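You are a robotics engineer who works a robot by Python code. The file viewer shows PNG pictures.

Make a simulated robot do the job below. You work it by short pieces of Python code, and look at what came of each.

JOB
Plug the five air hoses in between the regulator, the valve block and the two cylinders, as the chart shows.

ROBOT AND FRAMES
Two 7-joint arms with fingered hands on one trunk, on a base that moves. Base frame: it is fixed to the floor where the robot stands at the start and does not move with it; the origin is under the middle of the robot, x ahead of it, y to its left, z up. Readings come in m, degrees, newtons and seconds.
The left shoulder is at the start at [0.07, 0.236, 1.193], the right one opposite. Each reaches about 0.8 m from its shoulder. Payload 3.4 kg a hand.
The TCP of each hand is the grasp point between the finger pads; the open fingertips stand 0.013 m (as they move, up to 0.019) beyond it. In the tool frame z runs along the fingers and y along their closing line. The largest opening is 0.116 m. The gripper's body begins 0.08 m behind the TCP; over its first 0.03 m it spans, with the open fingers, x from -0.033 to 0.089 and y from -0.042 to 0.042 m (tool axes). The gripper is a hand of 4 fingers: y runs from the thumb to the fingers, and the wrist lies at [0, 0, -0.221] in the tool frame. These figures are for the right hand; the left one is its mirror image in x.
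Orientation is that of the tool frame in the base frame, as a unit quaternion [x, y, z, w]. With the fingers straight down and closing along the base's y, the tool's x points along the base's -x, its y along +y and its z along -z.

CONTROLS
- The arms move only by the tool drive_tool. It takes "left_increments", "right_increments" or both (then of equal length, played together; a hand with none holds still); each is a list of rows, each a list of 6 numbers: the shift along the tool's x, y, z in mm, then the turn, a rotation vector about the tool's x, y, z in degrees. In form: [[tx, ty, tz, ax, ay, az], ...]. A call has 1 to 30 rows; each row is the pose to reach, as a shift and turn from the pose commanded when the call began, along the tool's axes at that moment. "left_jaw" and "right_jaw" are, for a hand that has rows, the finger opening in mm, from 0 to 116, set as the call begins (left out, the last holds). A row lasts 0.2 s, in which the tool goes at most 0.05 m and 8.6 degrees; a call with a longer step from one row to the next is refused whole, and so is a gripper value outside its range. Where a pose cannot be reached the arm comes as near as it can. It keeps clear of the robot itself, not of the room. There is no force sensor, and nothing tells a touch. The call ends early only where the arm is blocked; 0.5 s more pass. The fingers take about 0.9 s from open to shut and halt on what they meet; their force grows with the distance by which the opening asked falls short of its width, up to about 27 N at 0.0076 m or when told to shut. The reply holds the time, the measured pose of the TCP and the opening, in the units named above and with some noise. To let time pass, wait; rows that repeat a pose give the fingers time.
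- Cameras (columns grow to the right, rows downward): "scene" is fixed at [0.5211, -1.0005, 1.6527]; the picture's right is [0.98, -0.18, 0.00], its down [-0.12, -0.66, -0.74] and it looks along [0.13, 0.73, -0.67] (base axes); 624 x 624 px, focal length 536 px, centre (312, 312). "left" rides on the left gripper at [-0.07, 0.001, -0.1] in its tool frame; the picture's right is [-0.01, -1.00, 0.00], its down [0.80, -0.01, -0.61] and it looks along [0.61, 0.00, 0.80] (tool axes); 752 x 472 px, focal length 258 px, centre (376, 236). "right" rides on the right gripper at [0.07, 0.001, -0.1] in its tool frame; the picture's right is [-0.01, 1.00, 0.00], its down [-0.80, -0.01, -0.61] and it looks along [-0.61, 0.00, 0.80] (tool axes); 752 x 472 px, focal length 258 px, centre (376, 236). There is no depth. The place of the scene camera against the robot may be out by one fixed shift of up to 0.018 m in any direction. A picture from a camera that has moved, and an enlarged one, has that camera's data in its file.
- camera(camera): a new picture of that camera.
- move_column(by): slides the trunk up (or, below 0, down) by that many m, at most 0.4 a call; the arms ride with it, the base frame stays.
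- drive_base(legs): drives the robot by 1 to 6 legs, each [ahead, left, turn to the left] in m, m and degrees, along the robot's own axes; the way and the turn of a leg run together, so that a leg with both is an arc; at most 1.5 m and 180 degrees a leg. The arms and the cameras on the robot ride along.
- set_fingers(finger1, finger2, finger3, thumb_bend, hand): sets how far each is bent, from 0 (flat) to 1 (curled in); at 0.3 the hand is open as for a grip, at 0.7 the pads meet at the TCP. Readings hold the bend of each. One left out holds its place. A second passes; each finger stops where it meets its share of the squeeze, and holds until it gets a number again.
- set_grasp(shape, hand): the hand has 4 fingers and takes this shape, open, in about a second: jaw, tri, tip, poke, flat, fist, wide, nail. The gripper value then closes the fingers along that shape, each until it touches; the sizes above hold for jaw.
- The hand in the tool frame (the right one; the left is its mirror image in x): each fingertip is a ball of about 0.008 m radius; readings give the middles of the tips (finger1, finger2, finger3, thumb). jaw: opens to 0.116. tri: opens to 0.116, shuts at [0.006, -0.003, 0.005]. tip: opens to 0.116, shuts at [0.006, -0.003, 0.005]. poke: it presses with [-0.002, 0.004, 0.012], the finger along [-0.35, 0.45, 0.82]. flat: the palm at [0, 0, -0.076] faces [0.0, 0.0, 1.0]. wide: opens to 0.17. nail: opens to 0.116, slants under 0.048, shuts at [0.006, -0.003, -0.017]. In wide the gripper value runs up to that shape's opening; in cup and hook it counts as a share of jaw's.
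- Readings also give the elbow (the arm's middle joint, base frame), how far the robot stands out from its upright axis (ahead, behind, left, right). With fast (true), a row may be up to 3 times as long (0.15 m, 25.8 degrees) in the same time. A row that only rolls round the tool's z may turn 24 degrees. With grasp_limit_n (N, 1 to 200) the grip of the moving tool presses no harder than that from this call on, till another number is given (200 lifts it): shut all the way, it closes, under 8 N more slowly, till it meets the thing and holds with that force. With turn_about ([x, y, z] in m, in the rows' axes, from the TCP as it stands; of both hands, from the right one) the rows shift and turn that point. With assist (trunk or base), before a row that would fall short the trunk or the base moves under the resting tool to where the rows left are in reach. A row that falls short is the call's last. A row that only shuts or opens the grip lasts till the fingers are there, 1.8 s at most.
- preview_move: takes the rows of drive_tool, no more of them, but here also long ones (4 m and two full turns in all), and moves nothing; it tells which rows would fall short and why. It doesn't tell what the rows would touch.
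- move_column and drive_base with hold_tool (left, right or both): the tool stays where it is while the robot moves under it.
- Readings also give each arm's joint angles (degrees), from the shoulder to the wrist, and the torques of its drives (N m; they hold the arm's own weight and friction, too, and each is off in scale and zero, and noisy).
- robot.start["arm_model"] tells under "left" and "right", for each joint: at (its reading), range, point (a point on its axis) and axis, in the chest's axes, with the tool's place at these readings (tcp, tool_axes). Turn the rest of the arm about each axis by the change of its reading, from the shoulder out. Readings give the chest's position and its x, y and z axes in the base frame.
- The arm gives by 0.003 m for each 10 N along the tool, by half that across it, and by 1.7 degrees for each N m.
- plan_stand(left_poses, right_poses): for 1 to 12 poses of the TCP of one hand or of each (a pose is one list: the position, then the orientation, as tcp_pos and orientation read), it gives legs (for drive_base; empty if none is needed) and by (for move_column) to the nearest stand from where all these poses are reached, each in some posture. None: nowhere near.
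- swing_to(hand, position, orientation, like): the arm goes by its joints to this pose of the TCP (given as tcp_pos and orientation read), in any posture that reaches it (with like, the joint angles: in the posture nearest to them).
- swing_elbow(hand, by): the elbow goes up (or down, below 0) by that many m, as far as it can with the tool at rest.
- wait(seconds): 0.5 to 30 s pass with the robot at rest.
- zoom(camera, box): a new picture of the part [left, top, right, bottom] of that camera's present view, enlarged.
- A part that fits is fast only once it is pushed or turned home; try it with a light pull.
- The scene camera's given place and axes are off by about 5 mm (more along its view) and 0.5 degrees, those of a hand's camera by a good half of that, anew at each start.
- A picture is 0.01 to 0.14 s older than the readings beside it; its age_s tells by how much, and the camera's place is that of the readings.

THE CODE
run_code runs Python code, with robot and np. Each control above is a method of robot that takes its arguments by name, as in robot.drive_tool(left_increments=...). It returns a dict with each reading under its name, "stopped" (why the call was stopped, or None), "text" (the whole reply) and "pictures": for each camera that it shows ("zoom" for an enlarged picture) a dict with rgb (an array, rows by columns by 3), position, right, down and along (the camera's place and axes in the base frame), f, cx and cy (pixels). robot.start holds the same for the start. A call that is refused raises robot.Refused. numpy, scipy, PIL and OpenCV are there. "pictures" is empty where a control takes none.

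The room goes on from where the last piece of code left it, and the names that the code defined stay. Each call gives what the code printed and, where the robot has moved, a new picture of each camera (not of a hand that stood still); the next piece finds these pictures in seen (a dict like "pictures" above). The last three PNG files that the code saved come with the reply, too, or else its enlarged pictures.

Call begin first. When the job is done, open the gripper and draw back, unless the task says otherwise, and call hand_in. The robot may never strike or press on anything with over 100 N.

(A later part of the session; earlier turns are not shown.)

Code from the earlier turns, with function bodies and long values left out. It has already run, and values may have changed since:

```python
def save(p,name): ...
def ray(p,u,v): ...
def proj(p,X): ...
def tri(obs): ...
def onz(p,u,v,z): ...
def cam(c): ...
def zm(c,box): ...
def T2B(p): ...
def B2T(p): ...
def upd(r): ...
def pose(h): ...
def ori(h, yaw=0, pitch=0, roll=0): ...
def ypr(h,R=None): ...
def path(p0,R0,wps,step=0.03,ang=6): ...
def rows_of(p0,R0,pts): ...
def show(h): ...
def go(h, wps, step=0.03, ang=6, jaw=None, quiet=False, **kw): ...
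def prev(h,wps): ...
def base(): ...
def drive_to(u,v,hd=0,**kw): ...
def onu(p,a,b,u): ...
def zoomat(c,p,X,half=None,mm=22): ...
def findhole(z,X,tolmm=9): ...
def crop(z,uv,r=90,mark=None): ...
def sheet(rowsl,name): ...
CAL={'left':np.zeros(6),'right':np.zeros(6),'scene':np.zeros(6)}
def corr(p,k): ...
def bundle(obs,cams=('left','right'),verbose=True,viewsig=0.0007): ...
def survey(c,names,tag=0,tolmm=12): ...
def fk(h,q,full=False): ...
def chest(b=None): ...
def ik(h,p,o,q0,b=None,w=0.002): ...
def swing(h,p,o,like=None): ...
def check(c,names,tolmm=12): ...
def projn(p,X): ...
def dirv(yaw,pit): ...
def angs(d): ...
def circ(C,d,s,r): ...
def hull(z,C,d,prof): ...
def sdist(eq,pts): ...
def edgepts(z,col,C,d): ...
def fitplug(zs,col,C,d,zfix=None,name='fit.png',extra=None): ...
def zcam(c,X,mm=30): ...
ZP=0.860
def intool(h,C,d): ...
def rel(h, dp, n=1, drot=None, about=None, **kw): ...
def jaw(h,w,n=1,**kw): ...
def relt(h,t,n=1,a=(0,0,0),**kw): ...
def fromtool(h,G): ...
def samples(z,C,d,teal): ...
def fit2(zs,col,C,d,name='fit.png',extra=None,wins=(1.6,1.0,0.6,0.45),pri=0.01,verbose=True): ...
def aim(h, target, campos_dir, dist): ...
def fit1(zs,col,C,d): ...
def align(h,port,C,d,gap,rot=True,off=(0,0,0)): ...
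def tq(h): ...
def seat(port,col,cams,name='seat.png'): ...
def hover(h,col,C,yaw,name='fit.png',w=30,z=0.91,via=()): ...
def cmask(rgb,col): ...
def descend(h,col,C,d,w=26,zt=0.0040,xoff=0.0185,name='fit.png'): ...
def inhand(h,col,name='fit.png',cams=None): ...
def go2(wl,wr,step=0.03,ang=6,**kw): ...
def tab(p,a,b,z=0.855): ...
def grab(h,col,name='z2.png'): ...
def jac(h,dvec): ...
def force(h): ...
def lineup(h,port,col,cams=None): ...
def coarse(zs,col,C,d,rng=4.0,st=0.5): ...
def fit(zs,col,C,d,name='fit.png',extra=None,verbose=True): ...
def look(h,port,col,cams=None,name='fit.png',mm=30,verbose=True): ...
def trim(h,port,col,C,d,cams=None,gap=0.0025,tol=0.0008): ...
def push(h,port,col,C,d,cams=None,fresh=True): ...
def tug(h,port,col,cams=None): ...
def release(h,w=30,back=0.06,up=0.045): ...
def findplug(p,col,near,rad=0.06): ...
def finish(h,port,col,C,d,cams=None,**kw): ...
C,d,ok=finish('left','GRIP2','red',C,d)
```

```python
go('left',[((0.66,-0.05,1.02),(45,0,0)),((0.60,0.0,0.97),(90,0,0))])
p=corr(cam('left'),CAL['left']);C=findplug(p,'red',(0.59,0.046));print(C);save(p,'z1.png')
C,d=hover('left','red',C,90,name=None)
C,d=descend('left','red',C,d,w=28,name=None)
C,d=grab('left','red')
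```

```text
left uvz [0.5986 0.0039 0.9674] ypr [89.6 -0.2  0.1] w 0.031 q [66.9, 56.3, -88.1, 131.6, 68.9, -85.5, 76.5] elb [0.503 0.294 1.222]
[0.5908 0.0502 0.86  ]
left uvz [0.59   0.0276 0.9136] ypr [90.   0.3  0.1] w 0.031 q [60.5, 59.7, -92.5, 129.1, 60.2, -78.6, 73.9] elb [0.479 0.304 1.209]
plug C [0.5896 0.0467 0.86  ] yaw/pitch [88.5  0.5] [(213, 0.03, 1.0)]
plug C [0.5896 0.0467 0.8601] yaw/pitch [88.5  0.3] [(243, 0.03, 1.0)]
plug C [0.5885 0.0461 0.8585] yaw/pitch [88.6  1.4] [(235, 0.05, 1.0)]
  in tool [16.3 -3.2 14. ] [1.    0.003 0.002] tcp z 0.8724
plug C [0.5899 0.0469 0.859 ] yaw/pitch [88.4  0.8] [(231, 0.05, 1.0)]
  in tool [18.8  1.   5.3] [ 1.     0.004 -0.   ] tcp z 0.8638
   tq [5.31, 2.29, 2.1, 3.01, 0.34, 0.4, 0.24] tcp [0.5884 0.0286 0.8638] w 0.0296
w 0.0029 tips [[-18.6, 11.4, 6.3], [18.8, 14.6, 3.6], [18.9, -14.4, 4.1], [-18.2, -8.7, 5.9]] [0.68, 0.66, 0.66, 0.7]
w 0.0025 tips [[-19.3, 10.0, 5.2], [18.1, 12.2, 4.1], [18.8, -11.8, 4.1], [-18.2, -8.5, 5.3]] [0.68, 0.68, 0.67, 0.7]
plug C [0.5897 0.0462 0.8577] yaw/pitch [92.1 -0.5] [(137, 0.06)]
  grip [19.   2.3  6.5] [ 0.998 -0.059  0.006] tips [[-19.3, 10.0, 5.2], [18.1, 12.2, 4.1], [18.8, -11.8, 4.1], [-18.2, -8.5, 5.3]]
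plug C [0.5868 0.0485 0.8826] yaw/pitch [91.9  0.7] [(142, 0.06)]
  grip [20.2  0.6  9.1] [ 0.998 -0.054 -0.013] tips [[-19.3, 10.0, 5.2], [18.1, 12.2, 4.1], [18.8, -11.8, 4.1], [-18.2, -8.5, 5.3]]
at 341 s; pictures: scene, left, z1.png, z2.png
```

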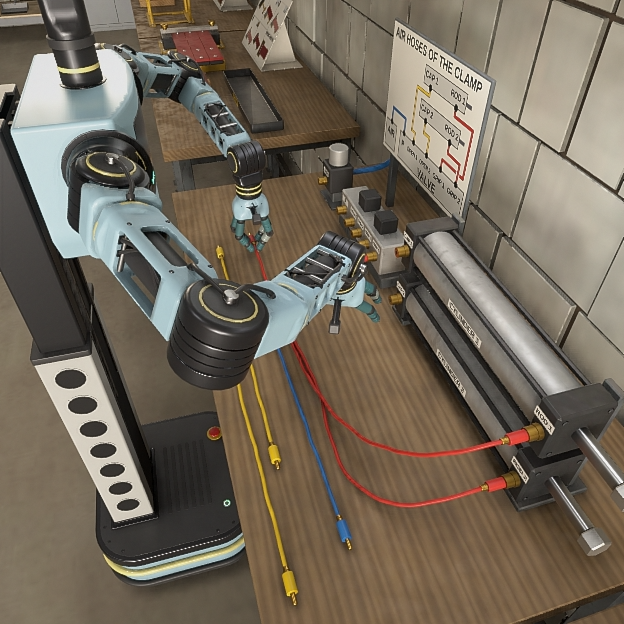

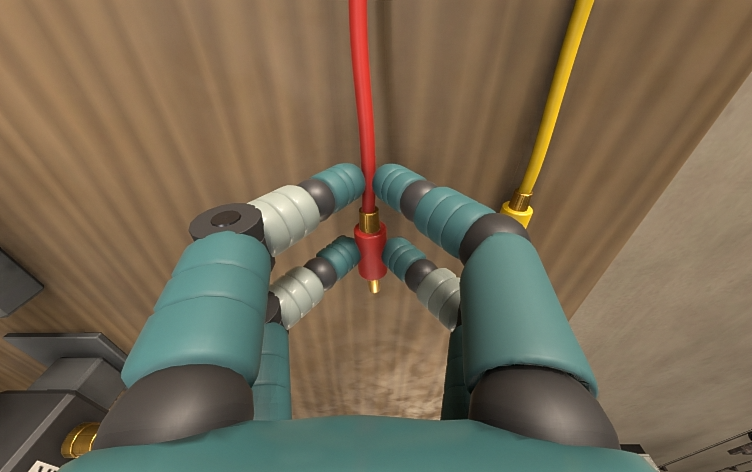

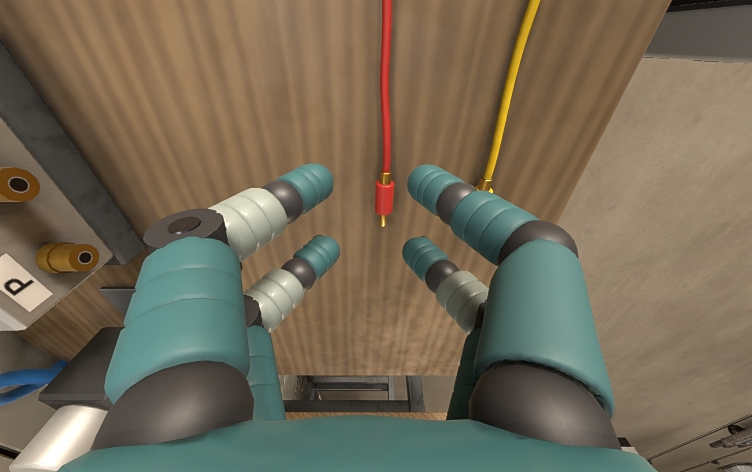

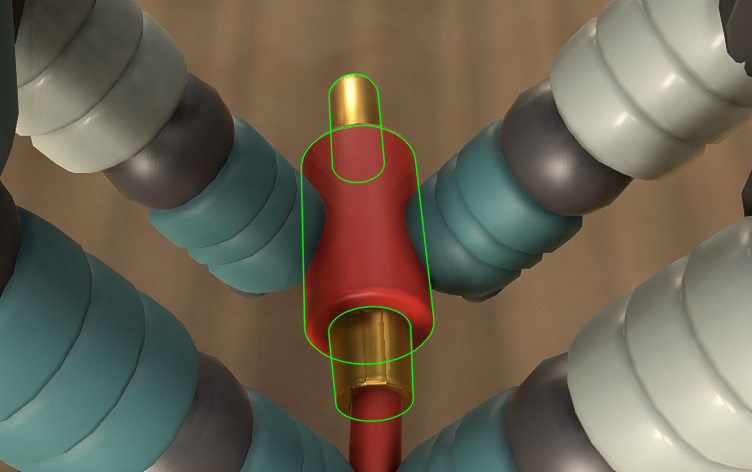

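```python
go('left',[((0.64,0.01,0.93),(65,0,0)),((0.70,-0.04,0.935),(30,0,0)),((0.735,-0.0917,0.924),(-3,0,0))],step=0.012,ang=4)
go('right',[((0.68,-0.29,0.99),(62,24,0))])
C,d=lineup('left','GRIP1','red')
```

```text
left uvz [ 0.7351 -0.094   0.9251] ypr [-2.9 -0.1  0. ] w 0.0027 q [73.7, 24.7, -94.7, 87.6, 75.3, -78.0, -26.8] elb [0.59  0.168 1.217]
right uvz [ 0.679  -0.2875  0.9906] ypr [61.9 24.   0.1] w 0.1157 q [74.7, 62.2, -93.2, 124.5, 73.9, -56.4, -88.8] elb [ 0.474 -0.621  1.253]
   left shift [ 0.4 -0.4  0.5]   right shift [0.1 0.2 0.6]plug C [ 0.756  -0.0928  0.9175] yaw/pitch [ 0.1 -0.5] [(103, 0.06), (150, 0.09)]
  tip-hole mm [-30.5  -1.    1.4] ang [ 0.1 -0.5] grip [19.5  0.8  7. ] [ 0.999 -0.052  0.006]
  tip-hole mm [-25.6   0.3  -0.5] ang [ 0.  -0.5] grip [19.4  0.   7.6] [ 0.999 -0.051  0.006]
   left shift [0.1 2.4 0.3]   right shift [0.1 0.2 0.5]plug C [ 0.7749 -0.0919  0.9156] yaw/pitch [-0.  -0.8] [(120, 0.07), (140, 0.11)]
  tip-hole mm [-11.6  -0.2  -0.6] ang [-0.  -0.8] grip [20.  -0.6  7.7] [ 0.999 -0.05   0.011]
   left shift [0.2 0.7 0.3]   right shift [0.1 0.2 0.5]plug C [ 0.7753 -0.0922  0.9161] yaw/pitch [ 0.1 -0.4] [(118, 0.08), (139, 0.11)]
  tip-hole mm [-11.2  -0.5   0.1] ang [ 0.1 -0.4] grip [19.8 -0.4  7.6] [ 0.999 -0.047  0.016]
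   left shift [-0.   1.5  0.1]   right shift [0.1 0.1 0.5]plug C [ 0.7833 -0.0924  0.9163] yaw/pitch [-0.  -0.5] [(124, 0.06), (112, 0.12)]
  tip-hole mm [-3.2 -0.7  0.2] ang [-0.  -0.5] grip [20.  -1.4  7.1] [ 0.999 -0.045  0.019]
left uvz [ 0.7632 -0.0929  0.9232] ypr [-2.6  0.6 -0.4] w 0.0027 q [73.7, 22.4, -93.7, 81.0, 75.8, -77.4, -31.2] elb [0.591 0.154 1.218]
at 352 s; pictures: scene, right, left, z1.png, z2.png, z3.png
```

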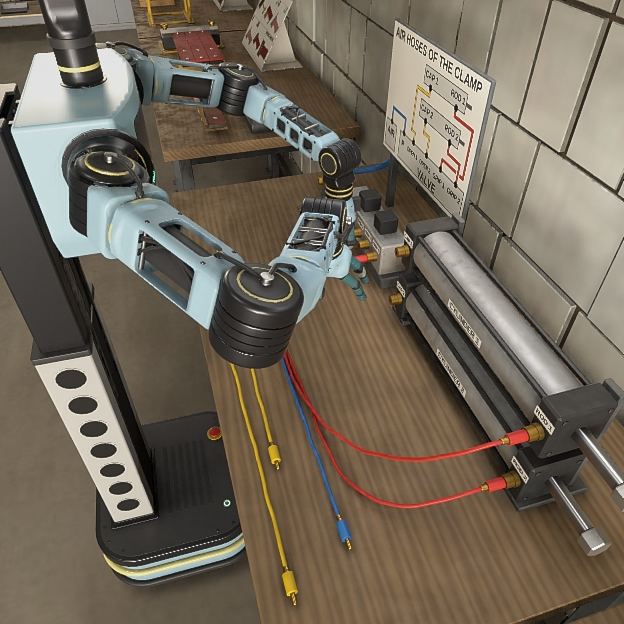

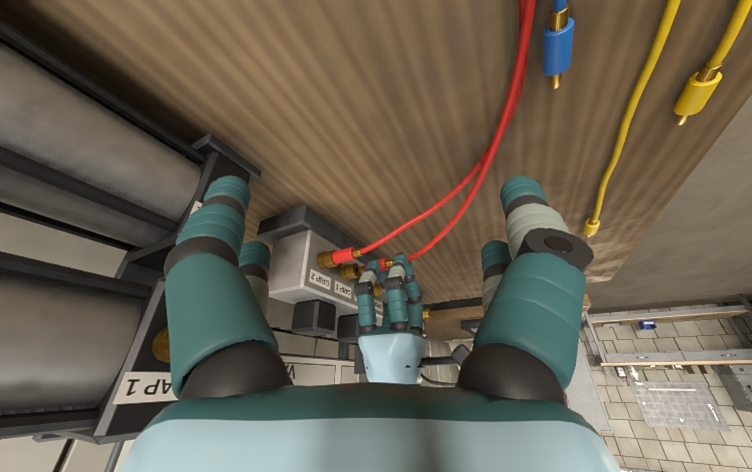

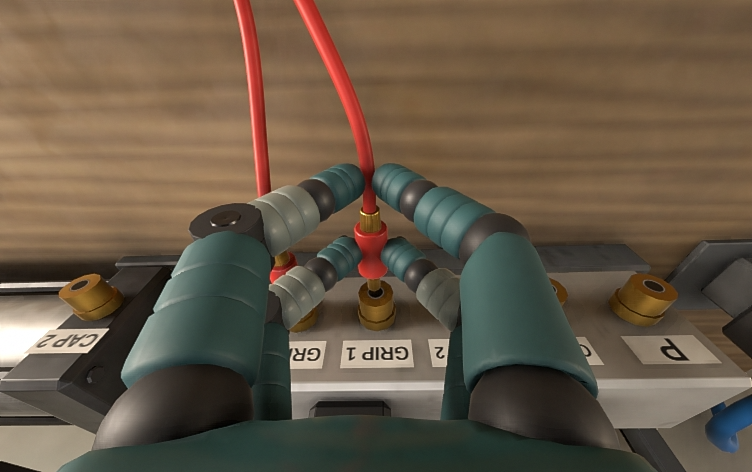

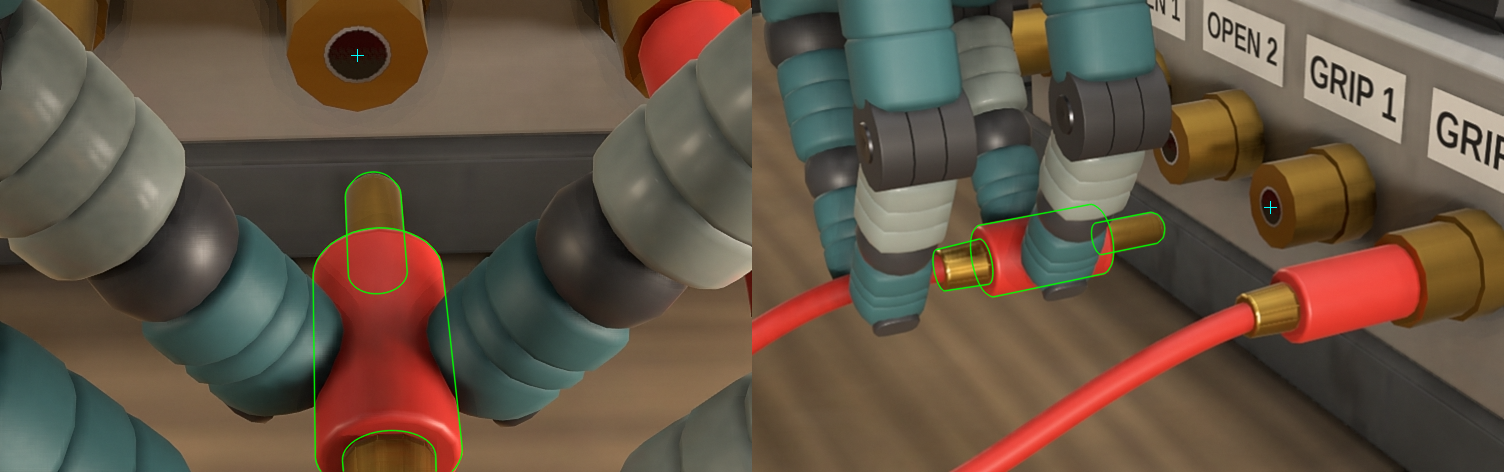

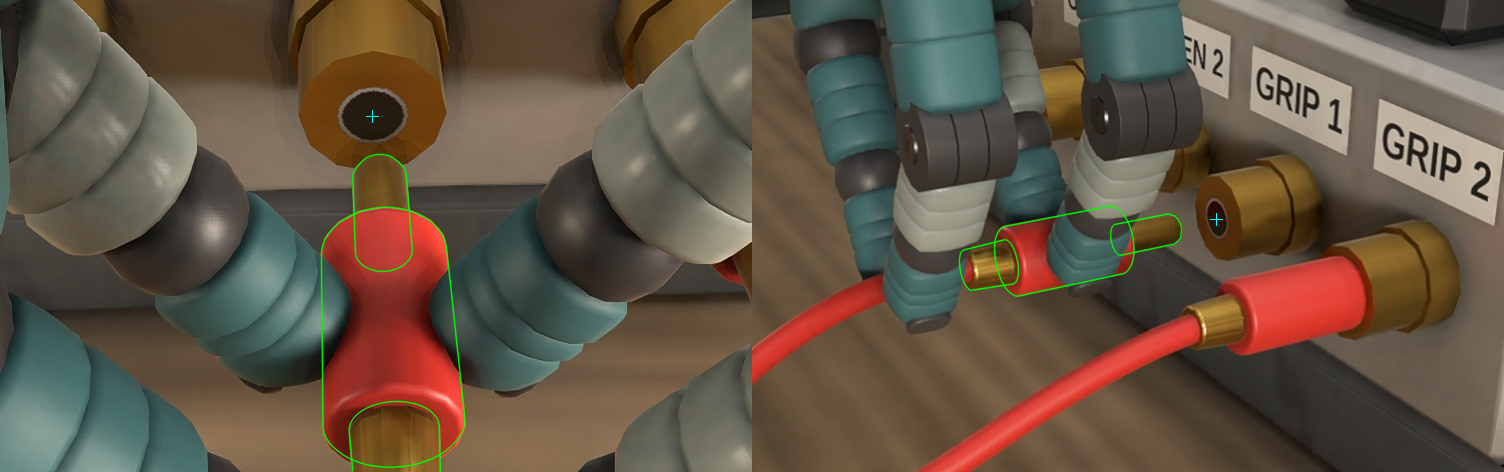

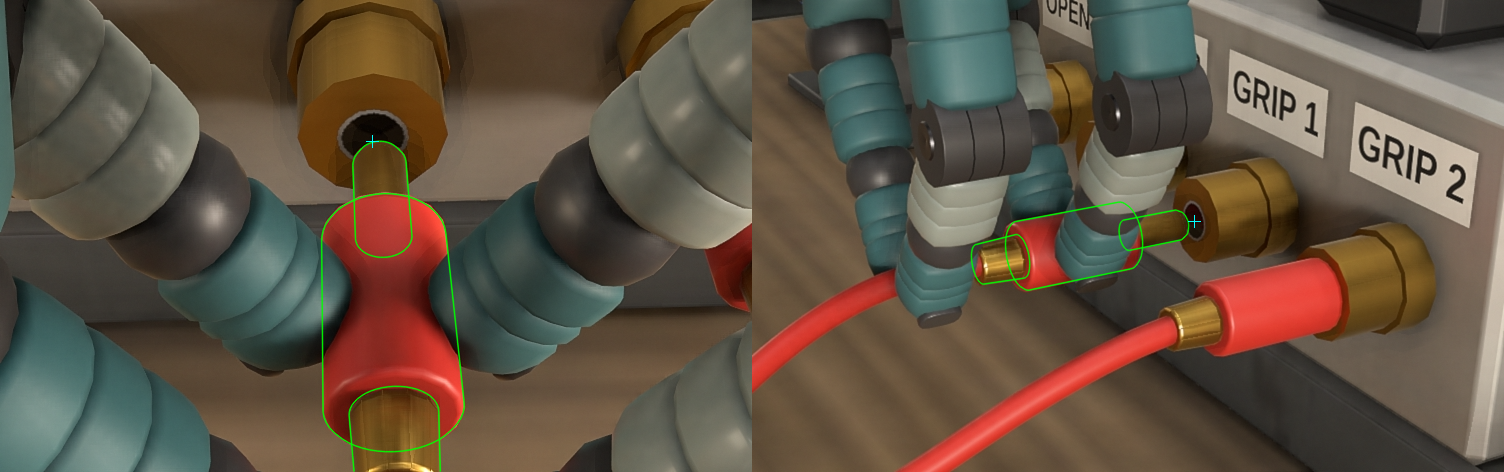

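```python
C,d,ok=finish('left','GRIP1','red',C,d,w=26);print(ok)
```

```text
step 6.2 F 0.1  tip-hole mm [ 1.2 -1.1 -0.1] ang [ 0.1 -2.2] grip [17.9  2.3  7.7] [ 0.998 -0.049  0.049]
step 5.0 F 4.6  tip-hole mm [ 4.1 -1.4  0.5] ang [ 0.9 -1.6] grip [17.1  0.7  7.2] [ 0.997 -0.06   0.038]
step 5.0 F 5.7  tip-hole mm [ 8.8 -1.4  1.4] ang [ 0.5 -0.2] grip [19.2 -0.   7.2] [ 0.998 -0.055  0.013]
step 3.0 F 10.6  tip-hole mm [10.3 -0.1  0.5] ang [ 0.4 -0.6] grip [19.3 -0.7  7.1] [ 0.998 -0.054  0.016]
step 3.0 F 13.9  tip-hole mm [10.5 -0.4 -0.6] ang [-0.2 -2.7] grip [17.4 -1.1  8.1] [ 0.998 -0.045  0.053]
step 3.0 F 13.4  tip-hole mm [14.9 -0.7  0.1] ang [ 0.1 -3.4] grip [16.9  0.8  5.4] [ 0.996 -0.055  0.065]
step 3.0 F 17.4  tip-hole mm [16.7 -0.8 -0.6] ang [ 0.2 -0.6] grip [18.4  1.   7.6] [ 0.999 -0.052  0.016]
HOME
pull F -4.3  tip-hole mm [16.7  0.3  0.5] ang [ 0.1 -0.5] grip [20.5  0.9  7.5] [ 0.998 -0.052  0.024]
F -1.4 fast
w 0.0268 tips [[-19.4, 21.6, 5.3], [18.6, 22.1, 5.0], [19.1, -22.0, 5.0], [-18.5, -21.0, 4.5]] [0.61, 0.61, 0.61, 0.61]
left uvz [ 0.7183 -0.0898  1.019 ] ypr [-2.6  0.9 -0.3] w 0.0267 q [80.6, 29.7, -88.5, 99.9, 80.5, -87.7, -21.5] elb [0.586 0.19  1.252]
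plug C [ 0.802  -0.0921  0.9166] yaw/pitch [ 0.2 -0.3] [(164, 0.1), (185, 0.08)]
GRIP1 tip-hole [15.5 -0.3  0.6]
True
at 363 s; pictures: scene, left, z3.png, z1.png, seat.png
```

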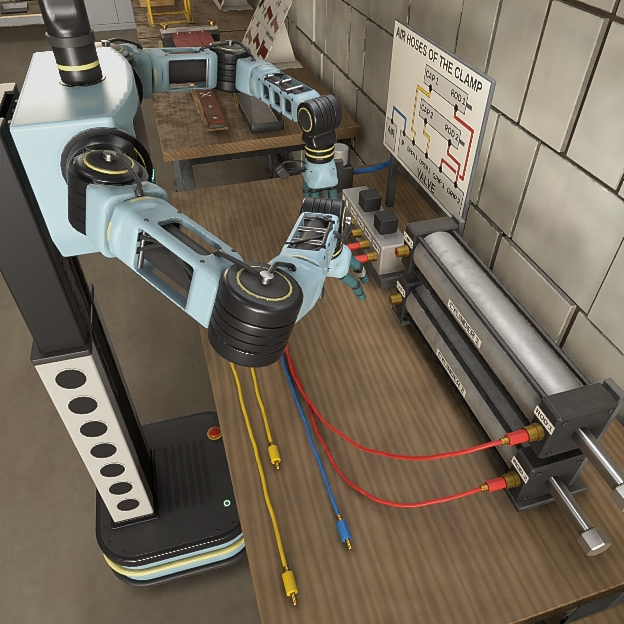

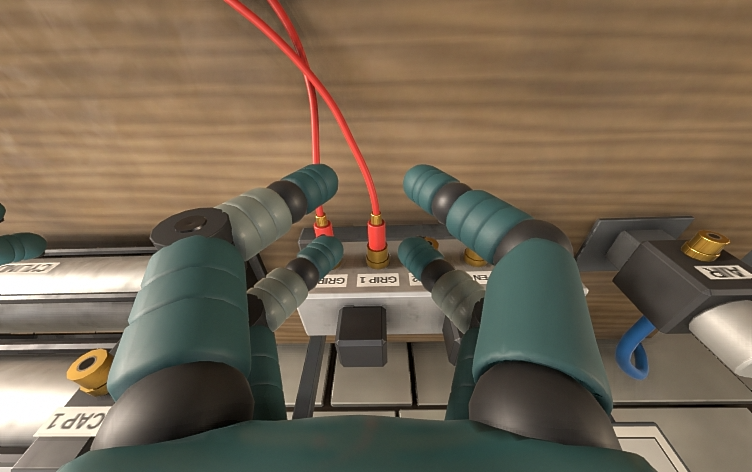

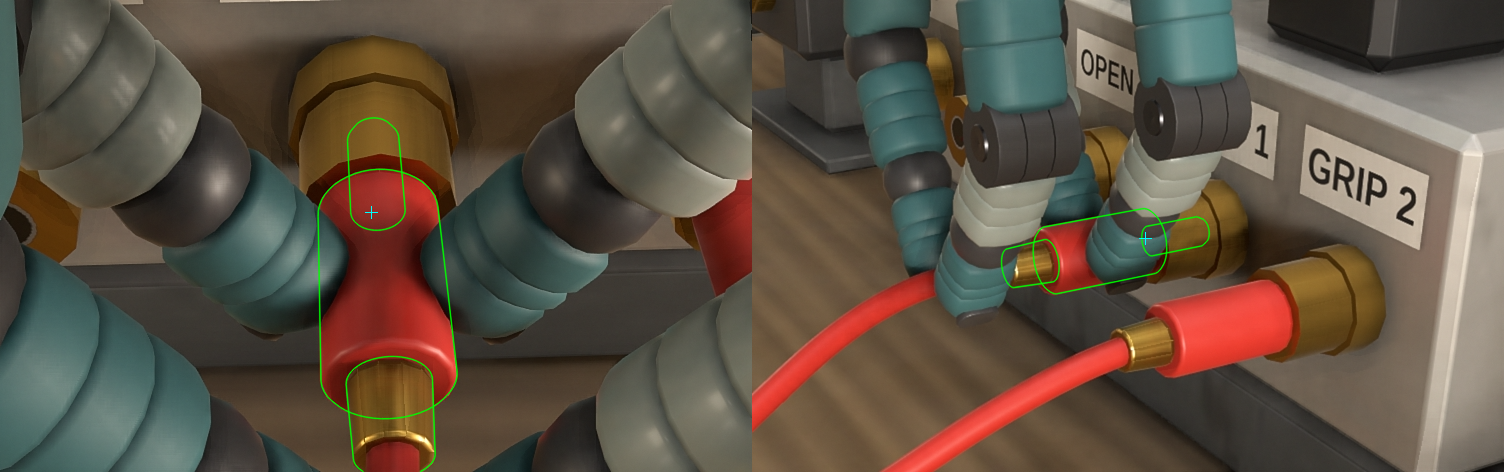

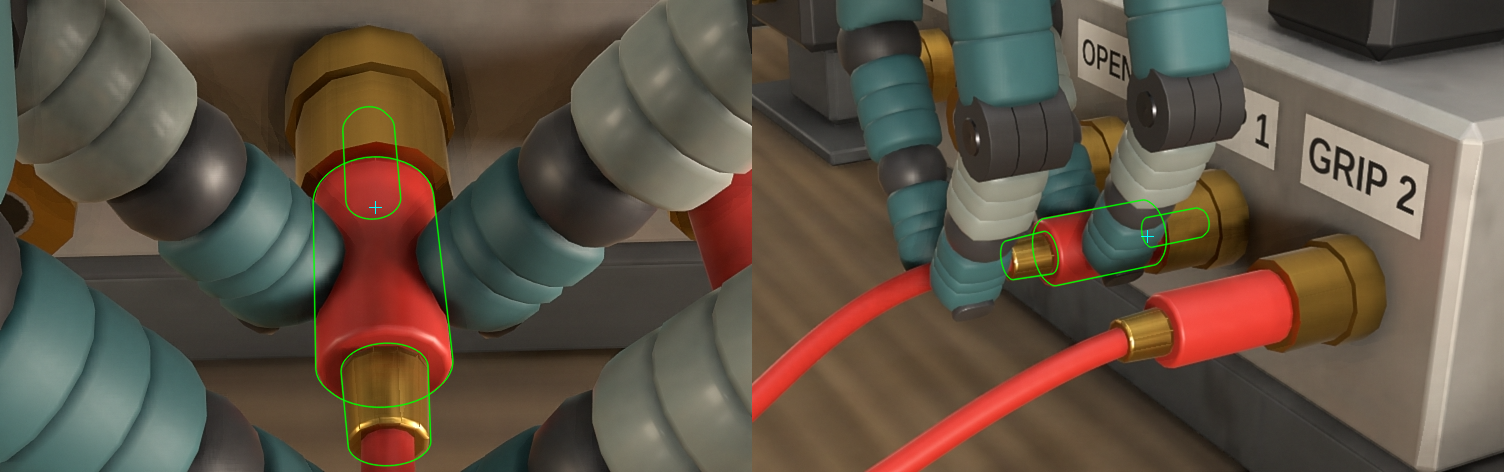

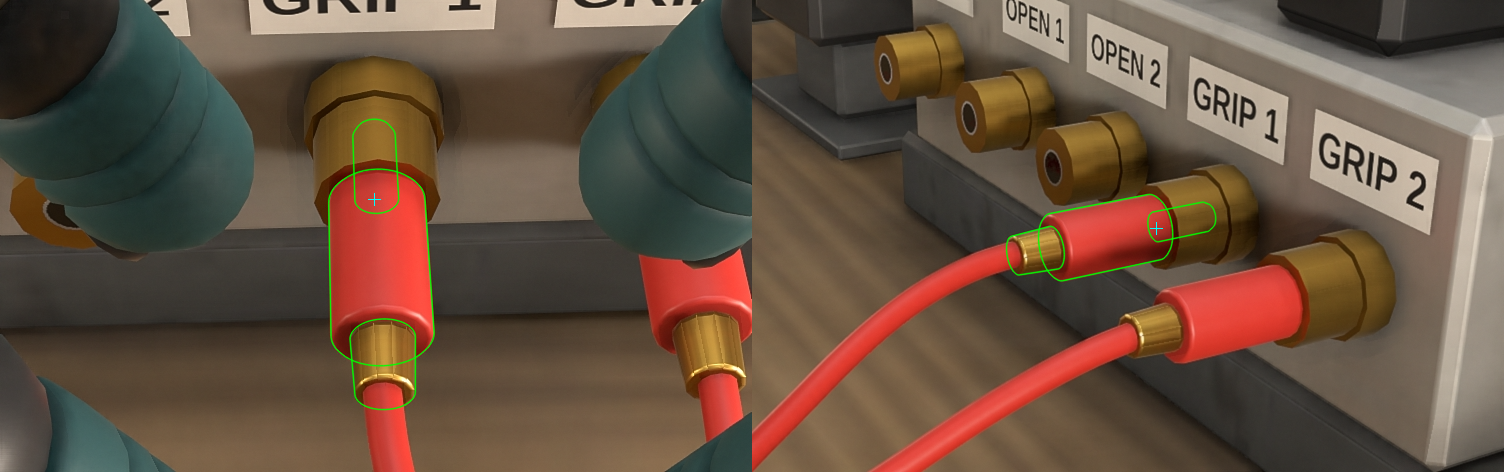

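```python
go('left',[((0.64,0.0,1.08),(0,0,0))])
go('right',[((0.64,-0.38,1.05),(30,10,0)),((0.56,-0.42,1.08),(0,-20,0))])
```

```text
left uvz [ 0.6396 -0.0008  1.0815] ypr [-0.1 -0.1  0.6] w 0.0267 q [86.2, 53.1, -83.7, 126.7, 89.9, -94.4, -15.8] elb [0.525 0.28  1.285]
right uvz [ 0.5618 -0.4214  1.0816] ypr [  0.3 -20.   -0.1] w 0.1157 q [85.2, 73.9, -86.0, 128.0, 104.6, -102.3, -35.4] elb [ 0.429 -0.642  1.289]
at 368 s; pictures: scene, right, left
```

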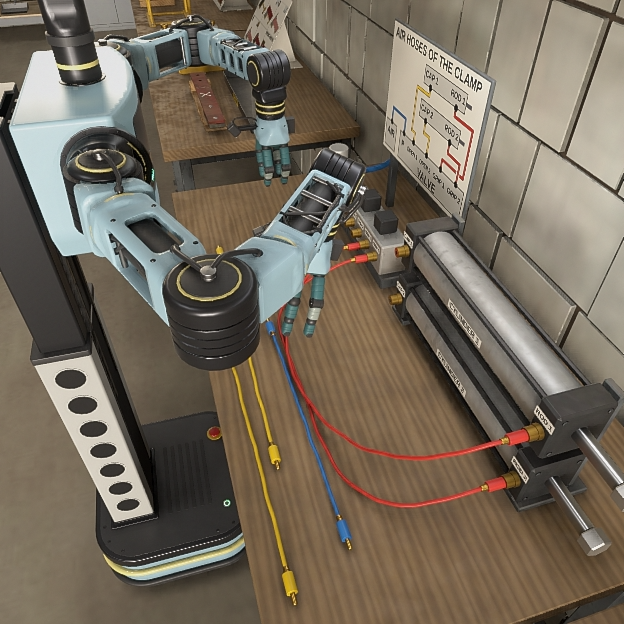

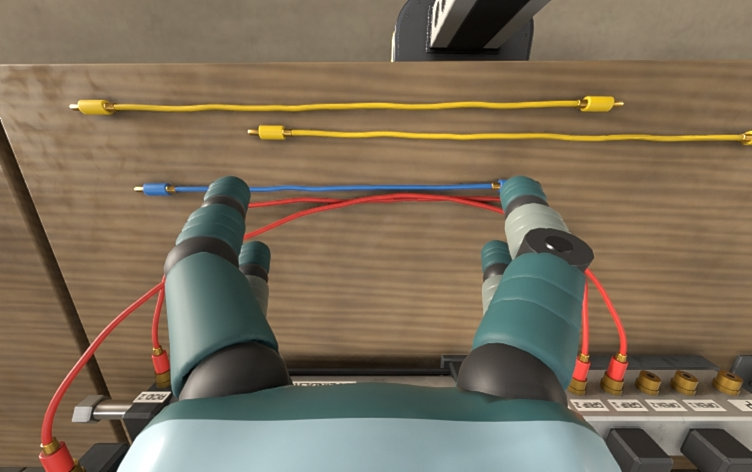

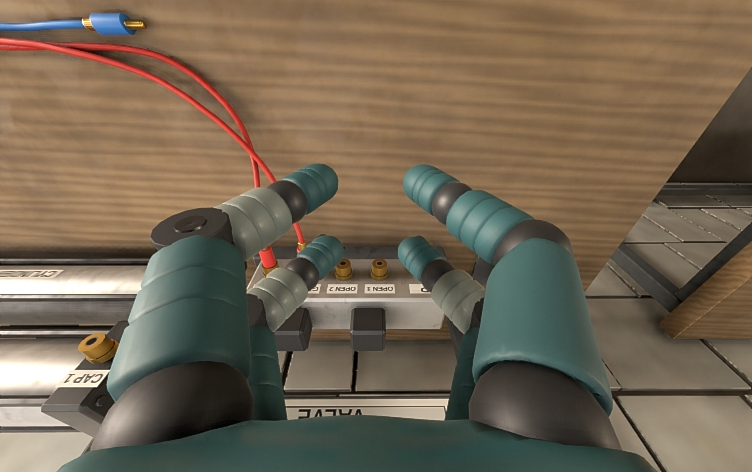

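```python
p=corr(cam('left'),CAL['left'])
for a,b in [(106,24),(145,25),(60,46),(106,48),(145,52),(180,67),(210,90),(100,57),(145,75)]: print((a,b),tab(p,a,b,0.857))
go('right',[((0.56,-0.55,1.12),(0,0,0))])
go('left',[((0.60,-0.10,1.02),(50,0,0)),((0.568,-0.18,0.93),(90,0,0))],jaw=2)
```

```text
(106, 24) [ 0.5636 -0.2544  0.857 ]
(145, 25) [ 0.5639 -0.2181  0.857 ]
(60, 46) [ 0.5809 -0.3097  0.857 ]
(106, 48) [ 0.582  -0.2658  0.857 ]
(145, 52) [ 0.5849 -0.2291  0.857 ]
(180, 67) [ 0.5971 -0.2     0.857 ]
(210, 90) [ 0.6176 -0.1772  0.857 ]
(100, 57) [ 0.5895 -0.2763  0.857 ]
(145, 75) [ 0.6045 -0.2394  0.857 ]
right uvz [ 0.5576 -0.5469  1.1189] ypr [ 0.2 -0.1  0.3] w 0.1157 q [89.4, 106.4, -78.5, 133.7, 98.0, -97.6, -63.2] elb [ 0.271 -0.658  1.295]
left uvz [ 0.5676 -0.18    0.9326] ypr [90.1 -0.1  0.1] w 0.0 q [67.1, 15.7, -96.2, 111.7, 65.0, -86.9, 98.8] elb [0.585 0.128 1.182]
at 375 s; pictures: scene, right, left
```

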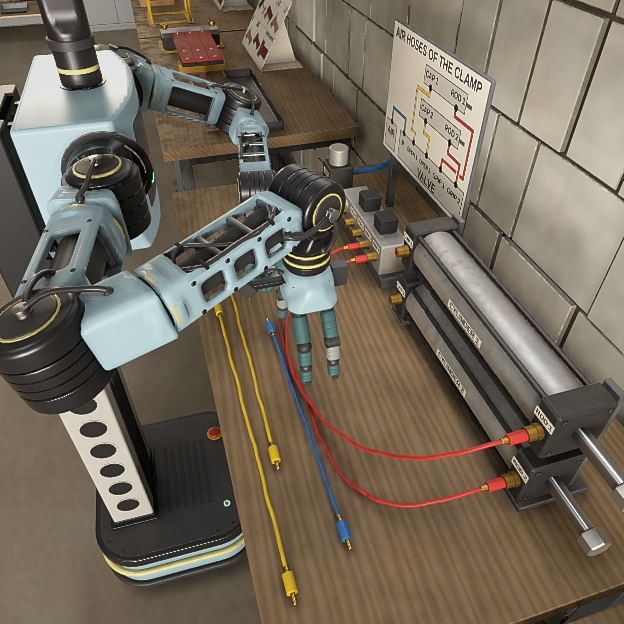

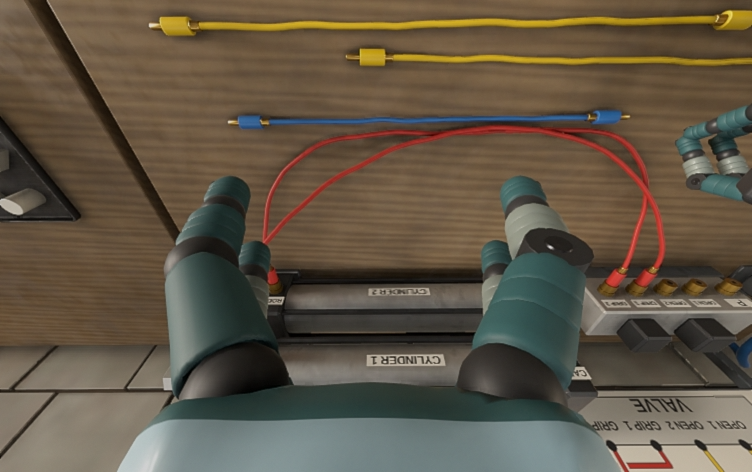

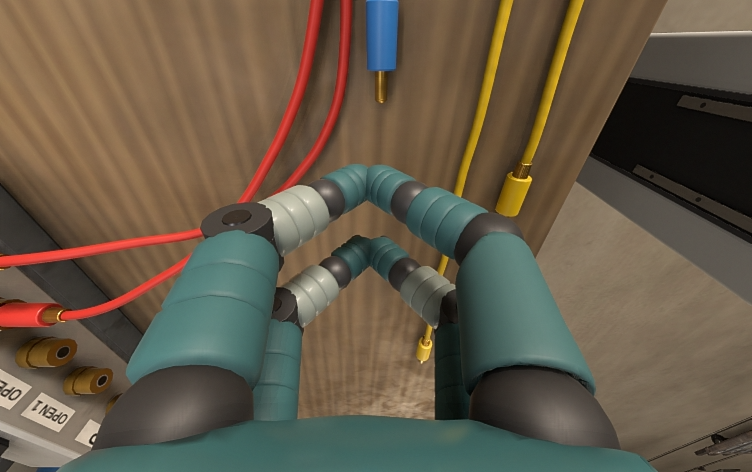

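```python
go('left',[((0.5635,-0.222,0.91),(90,0,0))],jaw=14,step=0.015)
C=np.array([0.5636,-0.252,ZP]);z=zcam('left',C,mm=35);C,d=fitplug([z],'blue',C,dirv(90,0),zfix=ZP,name='z1.png')
T=C+d*(0.025+0.019);T[2]=0.8655
go('left',[(T+[0,0,0.02],(90,0,0)),(T,(90,0,0))],step=0.01)
save(cam('left'),'z2.png')
jaw('left',0,n=5,grasp_limit_n=6)
rel('left',(0,0.12,0.001),10);show('left')
```

```text
left uvz [ 0.5624 -0.2234  0.909 ] ypr [90.1  0.1  0.1] w 0.0141 q [64.1, 6.5, -97.5, 101.8, 62.7, -85.5, 99.0] elb [0.584 0.083 1.169]
plug C [ 0.5646 -0.2473  0.8599] yaw/pitch [90.8 -0.3] [(222, 0.22, 0.68)]
left uvz [ 0.5653 -0.2019  0.8655] ypr [90.1 -0.1  0.1] w 0.0142 q [61.0, 9.5, -101.6, 99.5, 58.6, -79.9, 96.8] elb [0.575 0.093 1.153]
w 0.0004 tips [[-19.4, 10.5, 5.3], [19.3, 7.1, 3.8], [19.6, -5.4, 3.6], [-20.2, -7.4, 3.8]] [0.69, 0.71, 0.72, 0.7]
left uvz [ 0.5656 -0.0831  0.8653] ypr [90.1 -0.2  0. ] w 0.0 q [62.8, 34.4, -104.6, 118.0, 55.1, -75.8, 92.0] elb [0.55  0.207 1.177]
at 382 s; pictures: scene, left, z1.png, z2.png
```

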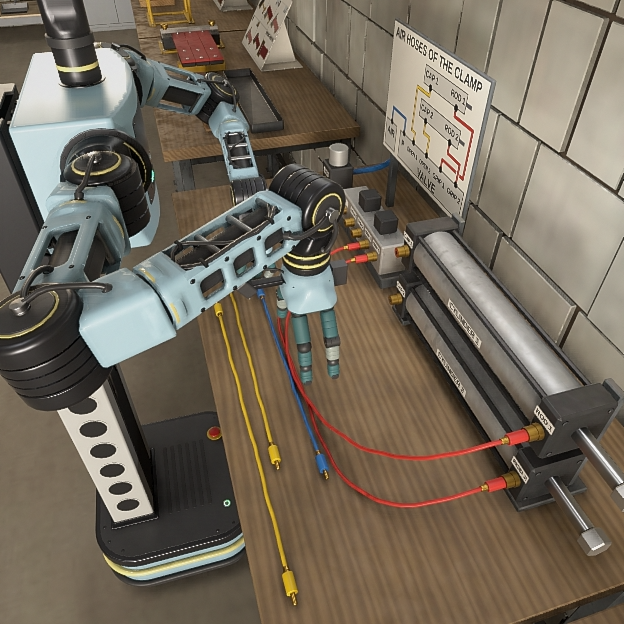

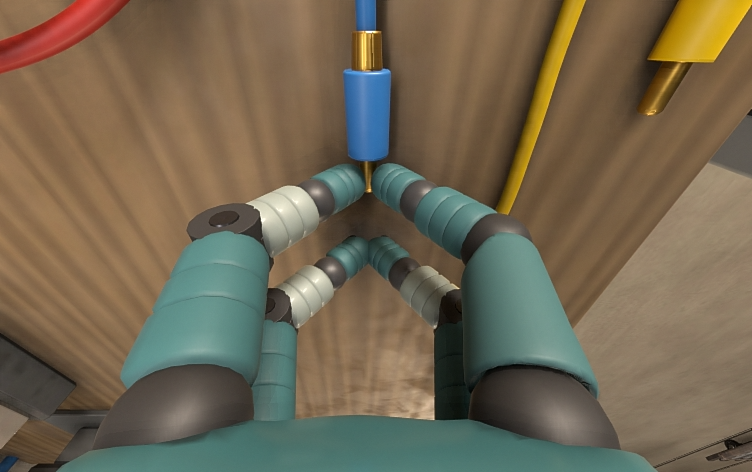

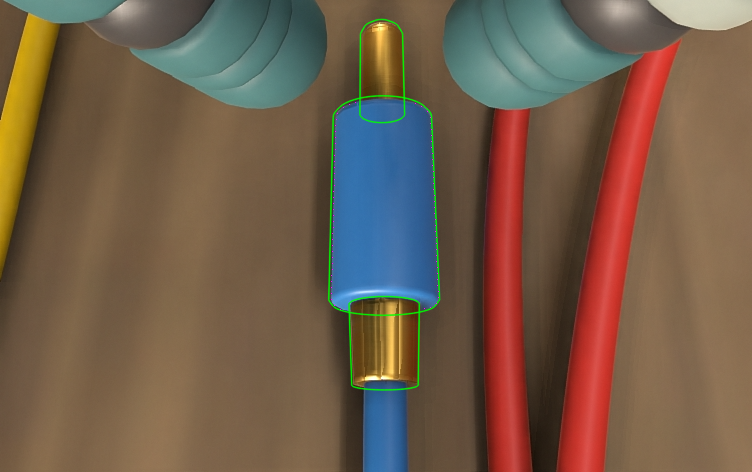

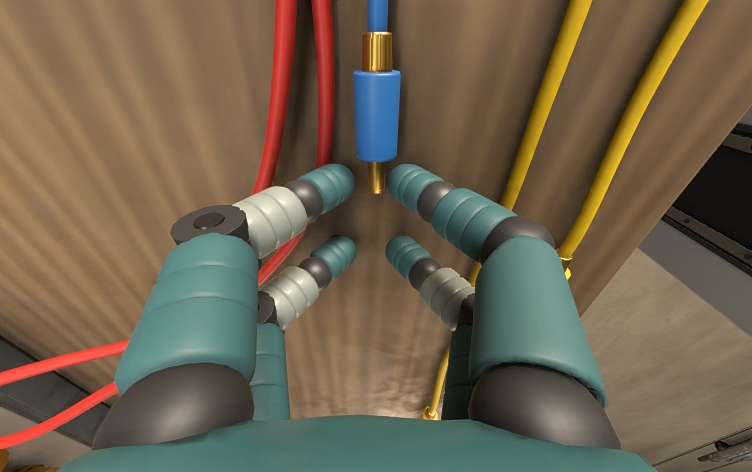

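```python
jaw('left',26,n=2,grasp_limit_n=200);rel('left',(0,0,0.04),3)
C,d=hover('left','blue',(0.565,-0.128),90,name=None)
C,d=descend('left','blue',C,d,w=28,name='z1.png')
C,d=grab('left','blue')
```

```text
w 0.0262 tips [[-18.9, 21.0, 5.1], [19.9, 21.1, 3.9], [19.1, -19.5, 4.5], [-18.6, -22.6, 4.8]] [0.61, 0.61, 0.61, 0.61]
left uvz [ 0.5619 -0.1483  0.9107] ypr [89.8 -0.  -0.2] w 0.0302 q [66.4, 21.9, -100.2, 115.5, 61.6, -83.1, 98.0] elb [0.581 0.155 1.182]
plug C [ 0.5679 -0.1278  0.8599] yaw/pitch [90.3 -0.8] [(206, 0.17, 0.91)]
plug C [ 0.5679 -0.1278  0.8599] yaw/pitch [90.4 -1.3] [(241, 0.13, 0.99)]
plug C [ 0.5675 -0.126   0.8554] yaw/pitch [91.   3.6] [(230, 0.05, 0.97)]
  in tool [17.3 -4.7 16.9] [ 1.    -0.012  0.004] tcp z 0.8744
plug C [ 0.5669 -0.1261  0.8553] yaw/pitch [90.9  1. ] [(228, 0.07, 1.0)]
  in tool [18.7  0.6  8.6] [ 1.    -0.014  0.006] tcp z 0.865
   tq [7.1, 0.09, 2.65, 2.5, 0.18, 0.31, 0.19] tcp [ 0.5663 -0.1456  0.865 ] w 0.0266
w 0.0142 tips [[-19.3, 8.9, 2.5], [18.7, 13.6, 2.9], [19.0, -15.2, 4.0], [-18.0, -10.8, 3.3]] [0.7, 0.67, 0.66, 0.66]
w 0.0136 tips [[-18.7, 7.2, 2.1], [18.9, 11.1, 2.7], [18.5, -14.3, 2.7], [-18.0, -10.8, 3.3]] [0.71, 0.68, 0.67, 0.66]
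plug C [ 0.5656 -0.1271  0.8585] yaw/pitch [90.3 -0.8] [(134, 0.08)]
  grip [18.5  0.8  4.6] [ 1.    -0.001  0.017] tips [[-18.7, 7.2, 2.1], [18.9, 11.1, 2.7], [18.5, -14.3, 2.7], [-18.0, -10.8, 3.3]]
plug C [ 0.5668 -0.1273  0.8814] yaw/pitch [90.1 -0.4] [(139, 0.06)]
  grip [20.3 -0.4  6.1] [1.    0.    0.004] tips [[-18.7, 7.2, 2.1], [18.9, 11.1, 2.7], [19.6, -13.4, 3.9], [-18.0, -10.8, 3.3]]
at 393 s; pictures: scene, left, z1.png, z2.png
```

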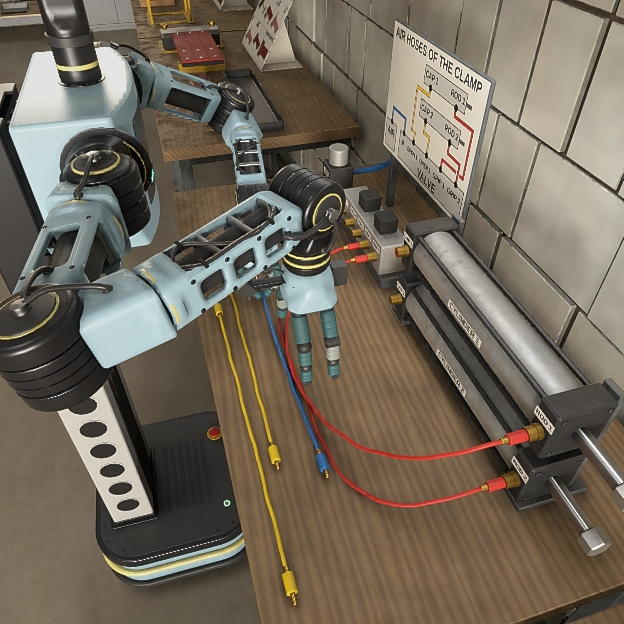

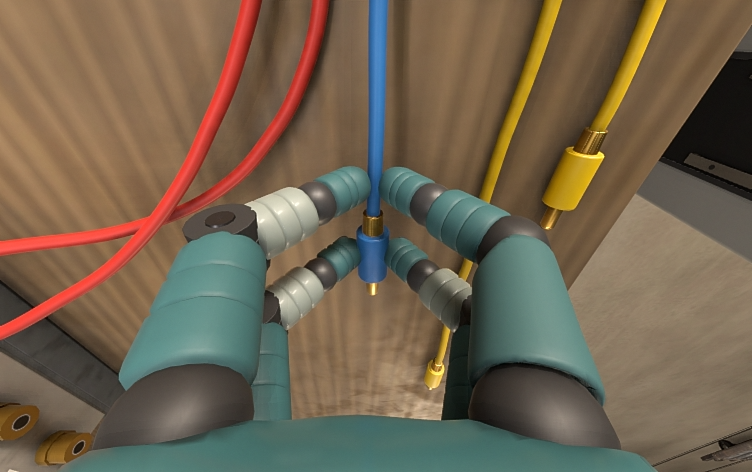

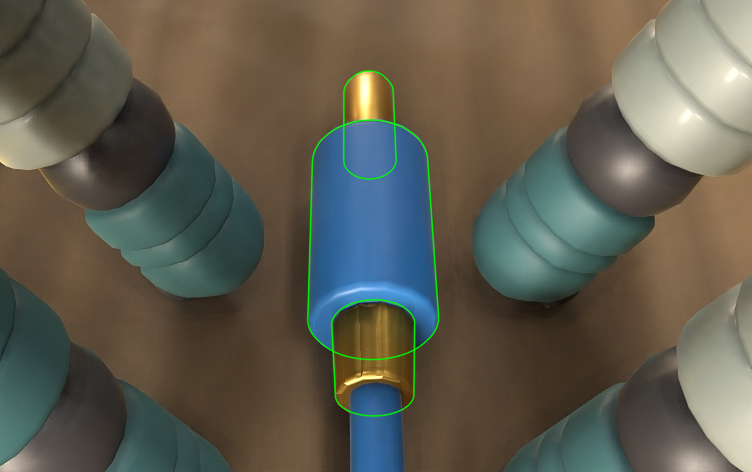

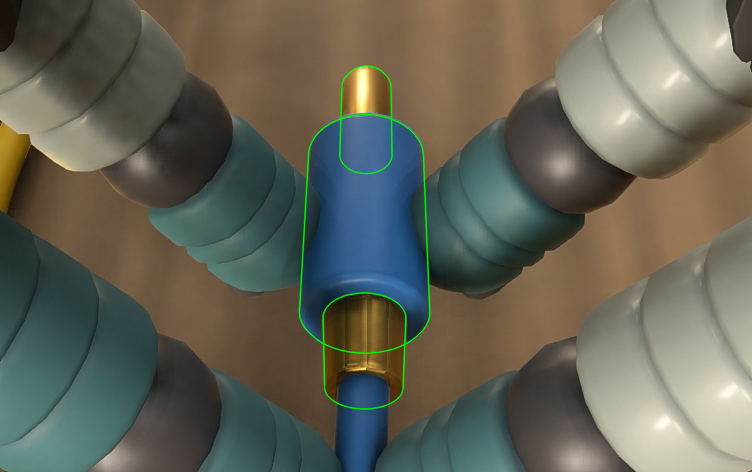

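```python
go('left',[((0.553,0.08,0.89),(90,0,0))],step=0.015)
save(cam('right'),'z1.png')
b=base();drive_to(0.25,-0.01,0);show('left');show('right')
```

```text
left uvz [0.5512 0.0801 0.8953] ypr [90.  -0.2  0.2] w 0.0131 q [67.2, 72.7, -107.7, 134.6, 55.8, -68.2, 70.7] elb [0.437 0.332 1.241]
base [ 0.242 -0.015 -0.1  ]
left uvz [0.5312 0.2189 0.8944] ypr [90.8 -0.1  0.3] w 0.0131 q [67.2, 72.7, -107.7, 134.6, 55.7, -68.3, 70.8] elb [0.416 0.473 1.245]
right uvz [ 0.5463 -0.4099  1.1184] ypr [ 0.8 -0.2  0.4] w 0.1157 q [92.1, 106.3, -81.5, 133.8, 97.1, -98.0, -63.0] elb [ 0.268 -0.523  1.3  ]
at 404 s; pictures: scene, right, left, z1.png
```

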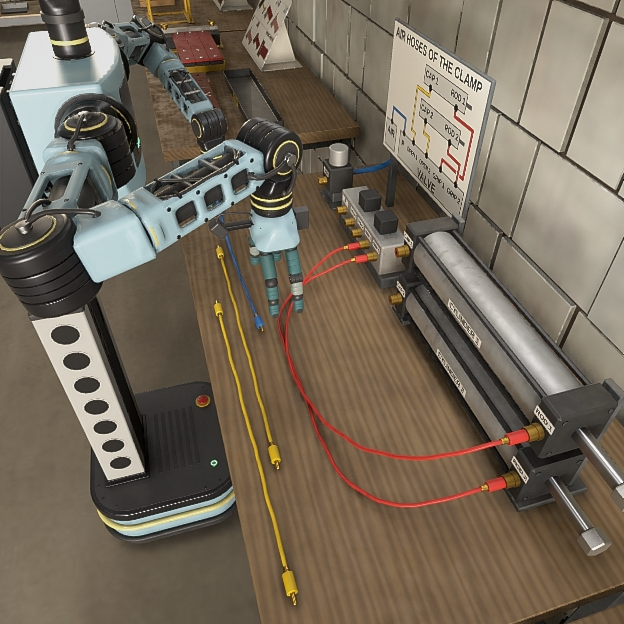

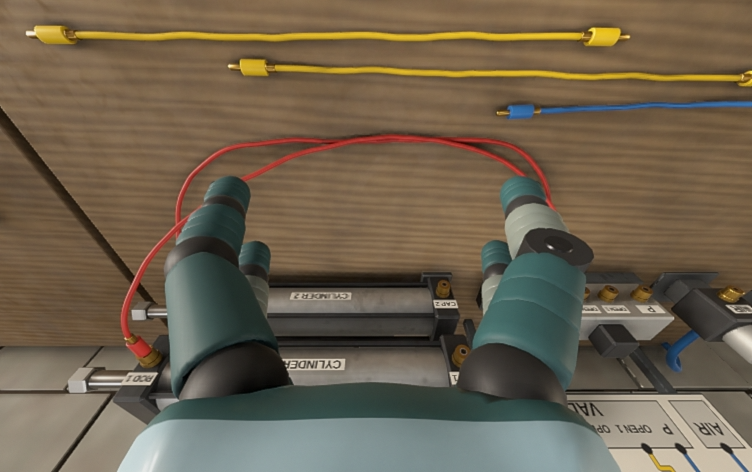

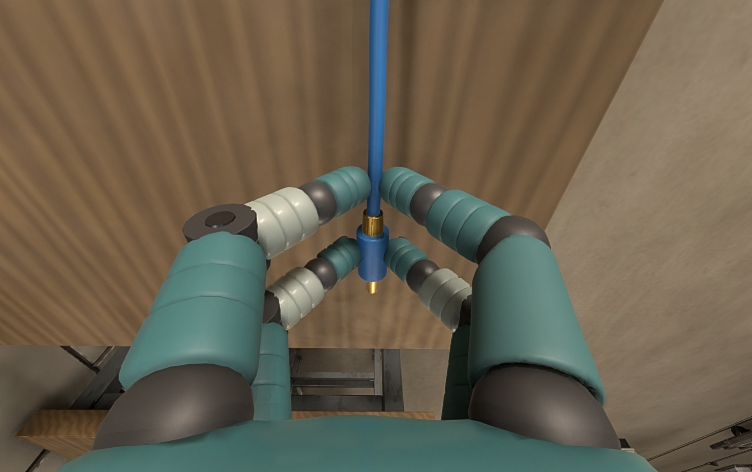

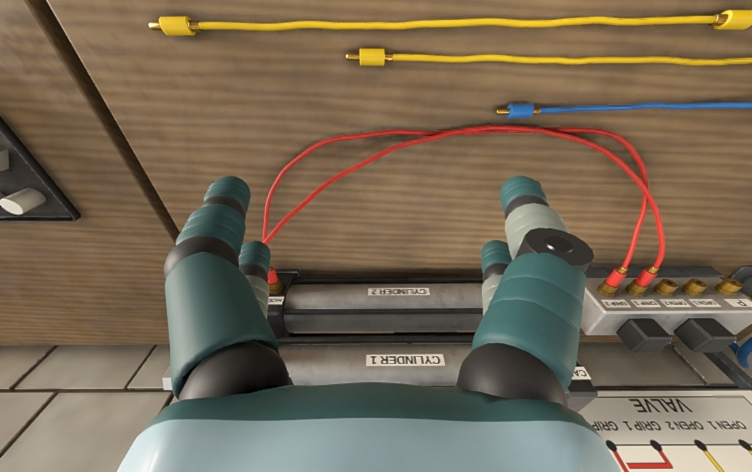

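```python
go('left',[((0.63,0.39,0.895),(75,0,0)),((0.71,0.36,0.91),(45,0,0)),((0.735,0.28,0.92),(15,0,0)),((0.735,0.2272,0.923),(0,0,0))],step=0.012,ang=4)
go('right',[((0.60,-0.15,1.08),(35,10,0)),((0.68,0.03,0.985),(62,26,0))])
C,d=lineup('left','AIR','blue')
```

```text
left uvz [0.7349 0.2277 0.925 ] ypr [ 0.1 -0.2  0.1] w 0.0103 q [79.0, 49.9, -101.4, 92.7, 81.5, -70.7, -44.7] elb [0.513 0.41  1.249]
right uvz [0.6816 0.0286 0.9845] ypr [62.2 26.  -0.2] w 0.1157 q [75.3, 26.9, -94.6, 108.1, 63.4, -59.3, -66.3] elb [ 0.564 -0.353  1.226]
   left shift [ 0.5 -0.4  0.7]   right shift [ 1.1 -0.7 -0.5]plug C [0.753  0.2274 0.915 ] yaw/pitch [-0.7 -5.7] [(66, 0.06), (50, 0.1)]
  tip-hole mm [-31.8  -0.2  -3.8] ang [-0.7 -5.7] grip [17.7  1.2  9.6] [0.995 0.015 0.095]
  tip-hole mm [-23.5  -1.5  -2.3] ang [ 0.2 -2.4] grip [19.8  0.9 10.2] [0.989 0.014 0.146]
   left shift [-0.3 -0.2 -0.5]   right shift [ 1.1 -0.8 -0.6]plug C [0.7742 0.2259 0.9152] yaw/pitch [-0.1 -0.2] [(116, 0.05), (140, 0.07)]
  tip-hole mm [-10.5  -1.4  -0.7] ang [-0.1 -0.2] grip [19.8  0.7  9.7] [0.99  0.02  0.141]
   left shift [0.1 0.4 0.2]   right shift [ 1.1 -0.7 -0.5]plug C [0.7744 0.2267 0.9162] yaw/pitch [-0.1 -0.1] [(115, 0.07), (134, 0.06)]
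  tip-hole mm [-10.3  -0.5   0.3] ang [-0.1 -0.1] grip [19.9  0.6 11. ] [0.99  0.019 0.139]
   left shift [0.2 1.2 0.5]   right shift [ 1.1 -0.7 -0.4]plug C [0.7803 0.2283 0.9154] yaw/pitch [-0.1 -0.2] [(118, 0.07), (132, 0.07)]
  tip-hole mm [-4.4  1.1 -0.5] ang [-0.1 -0.2] grip [19.4  1.3 10. ] [0.99  0.019 0.141]
left uvz [0.7596 0.2293 0.9226] ypr [ 1.   7.9 -0.2] w 0.0103 q [78.4, 51.1, -101.1, 94.6, 74.2, -65.3, -40.4] elb [0.509 0.413 1.249]
at 421 s; pictures: scene, right, left, z1.png, z2.png, z3.png
```

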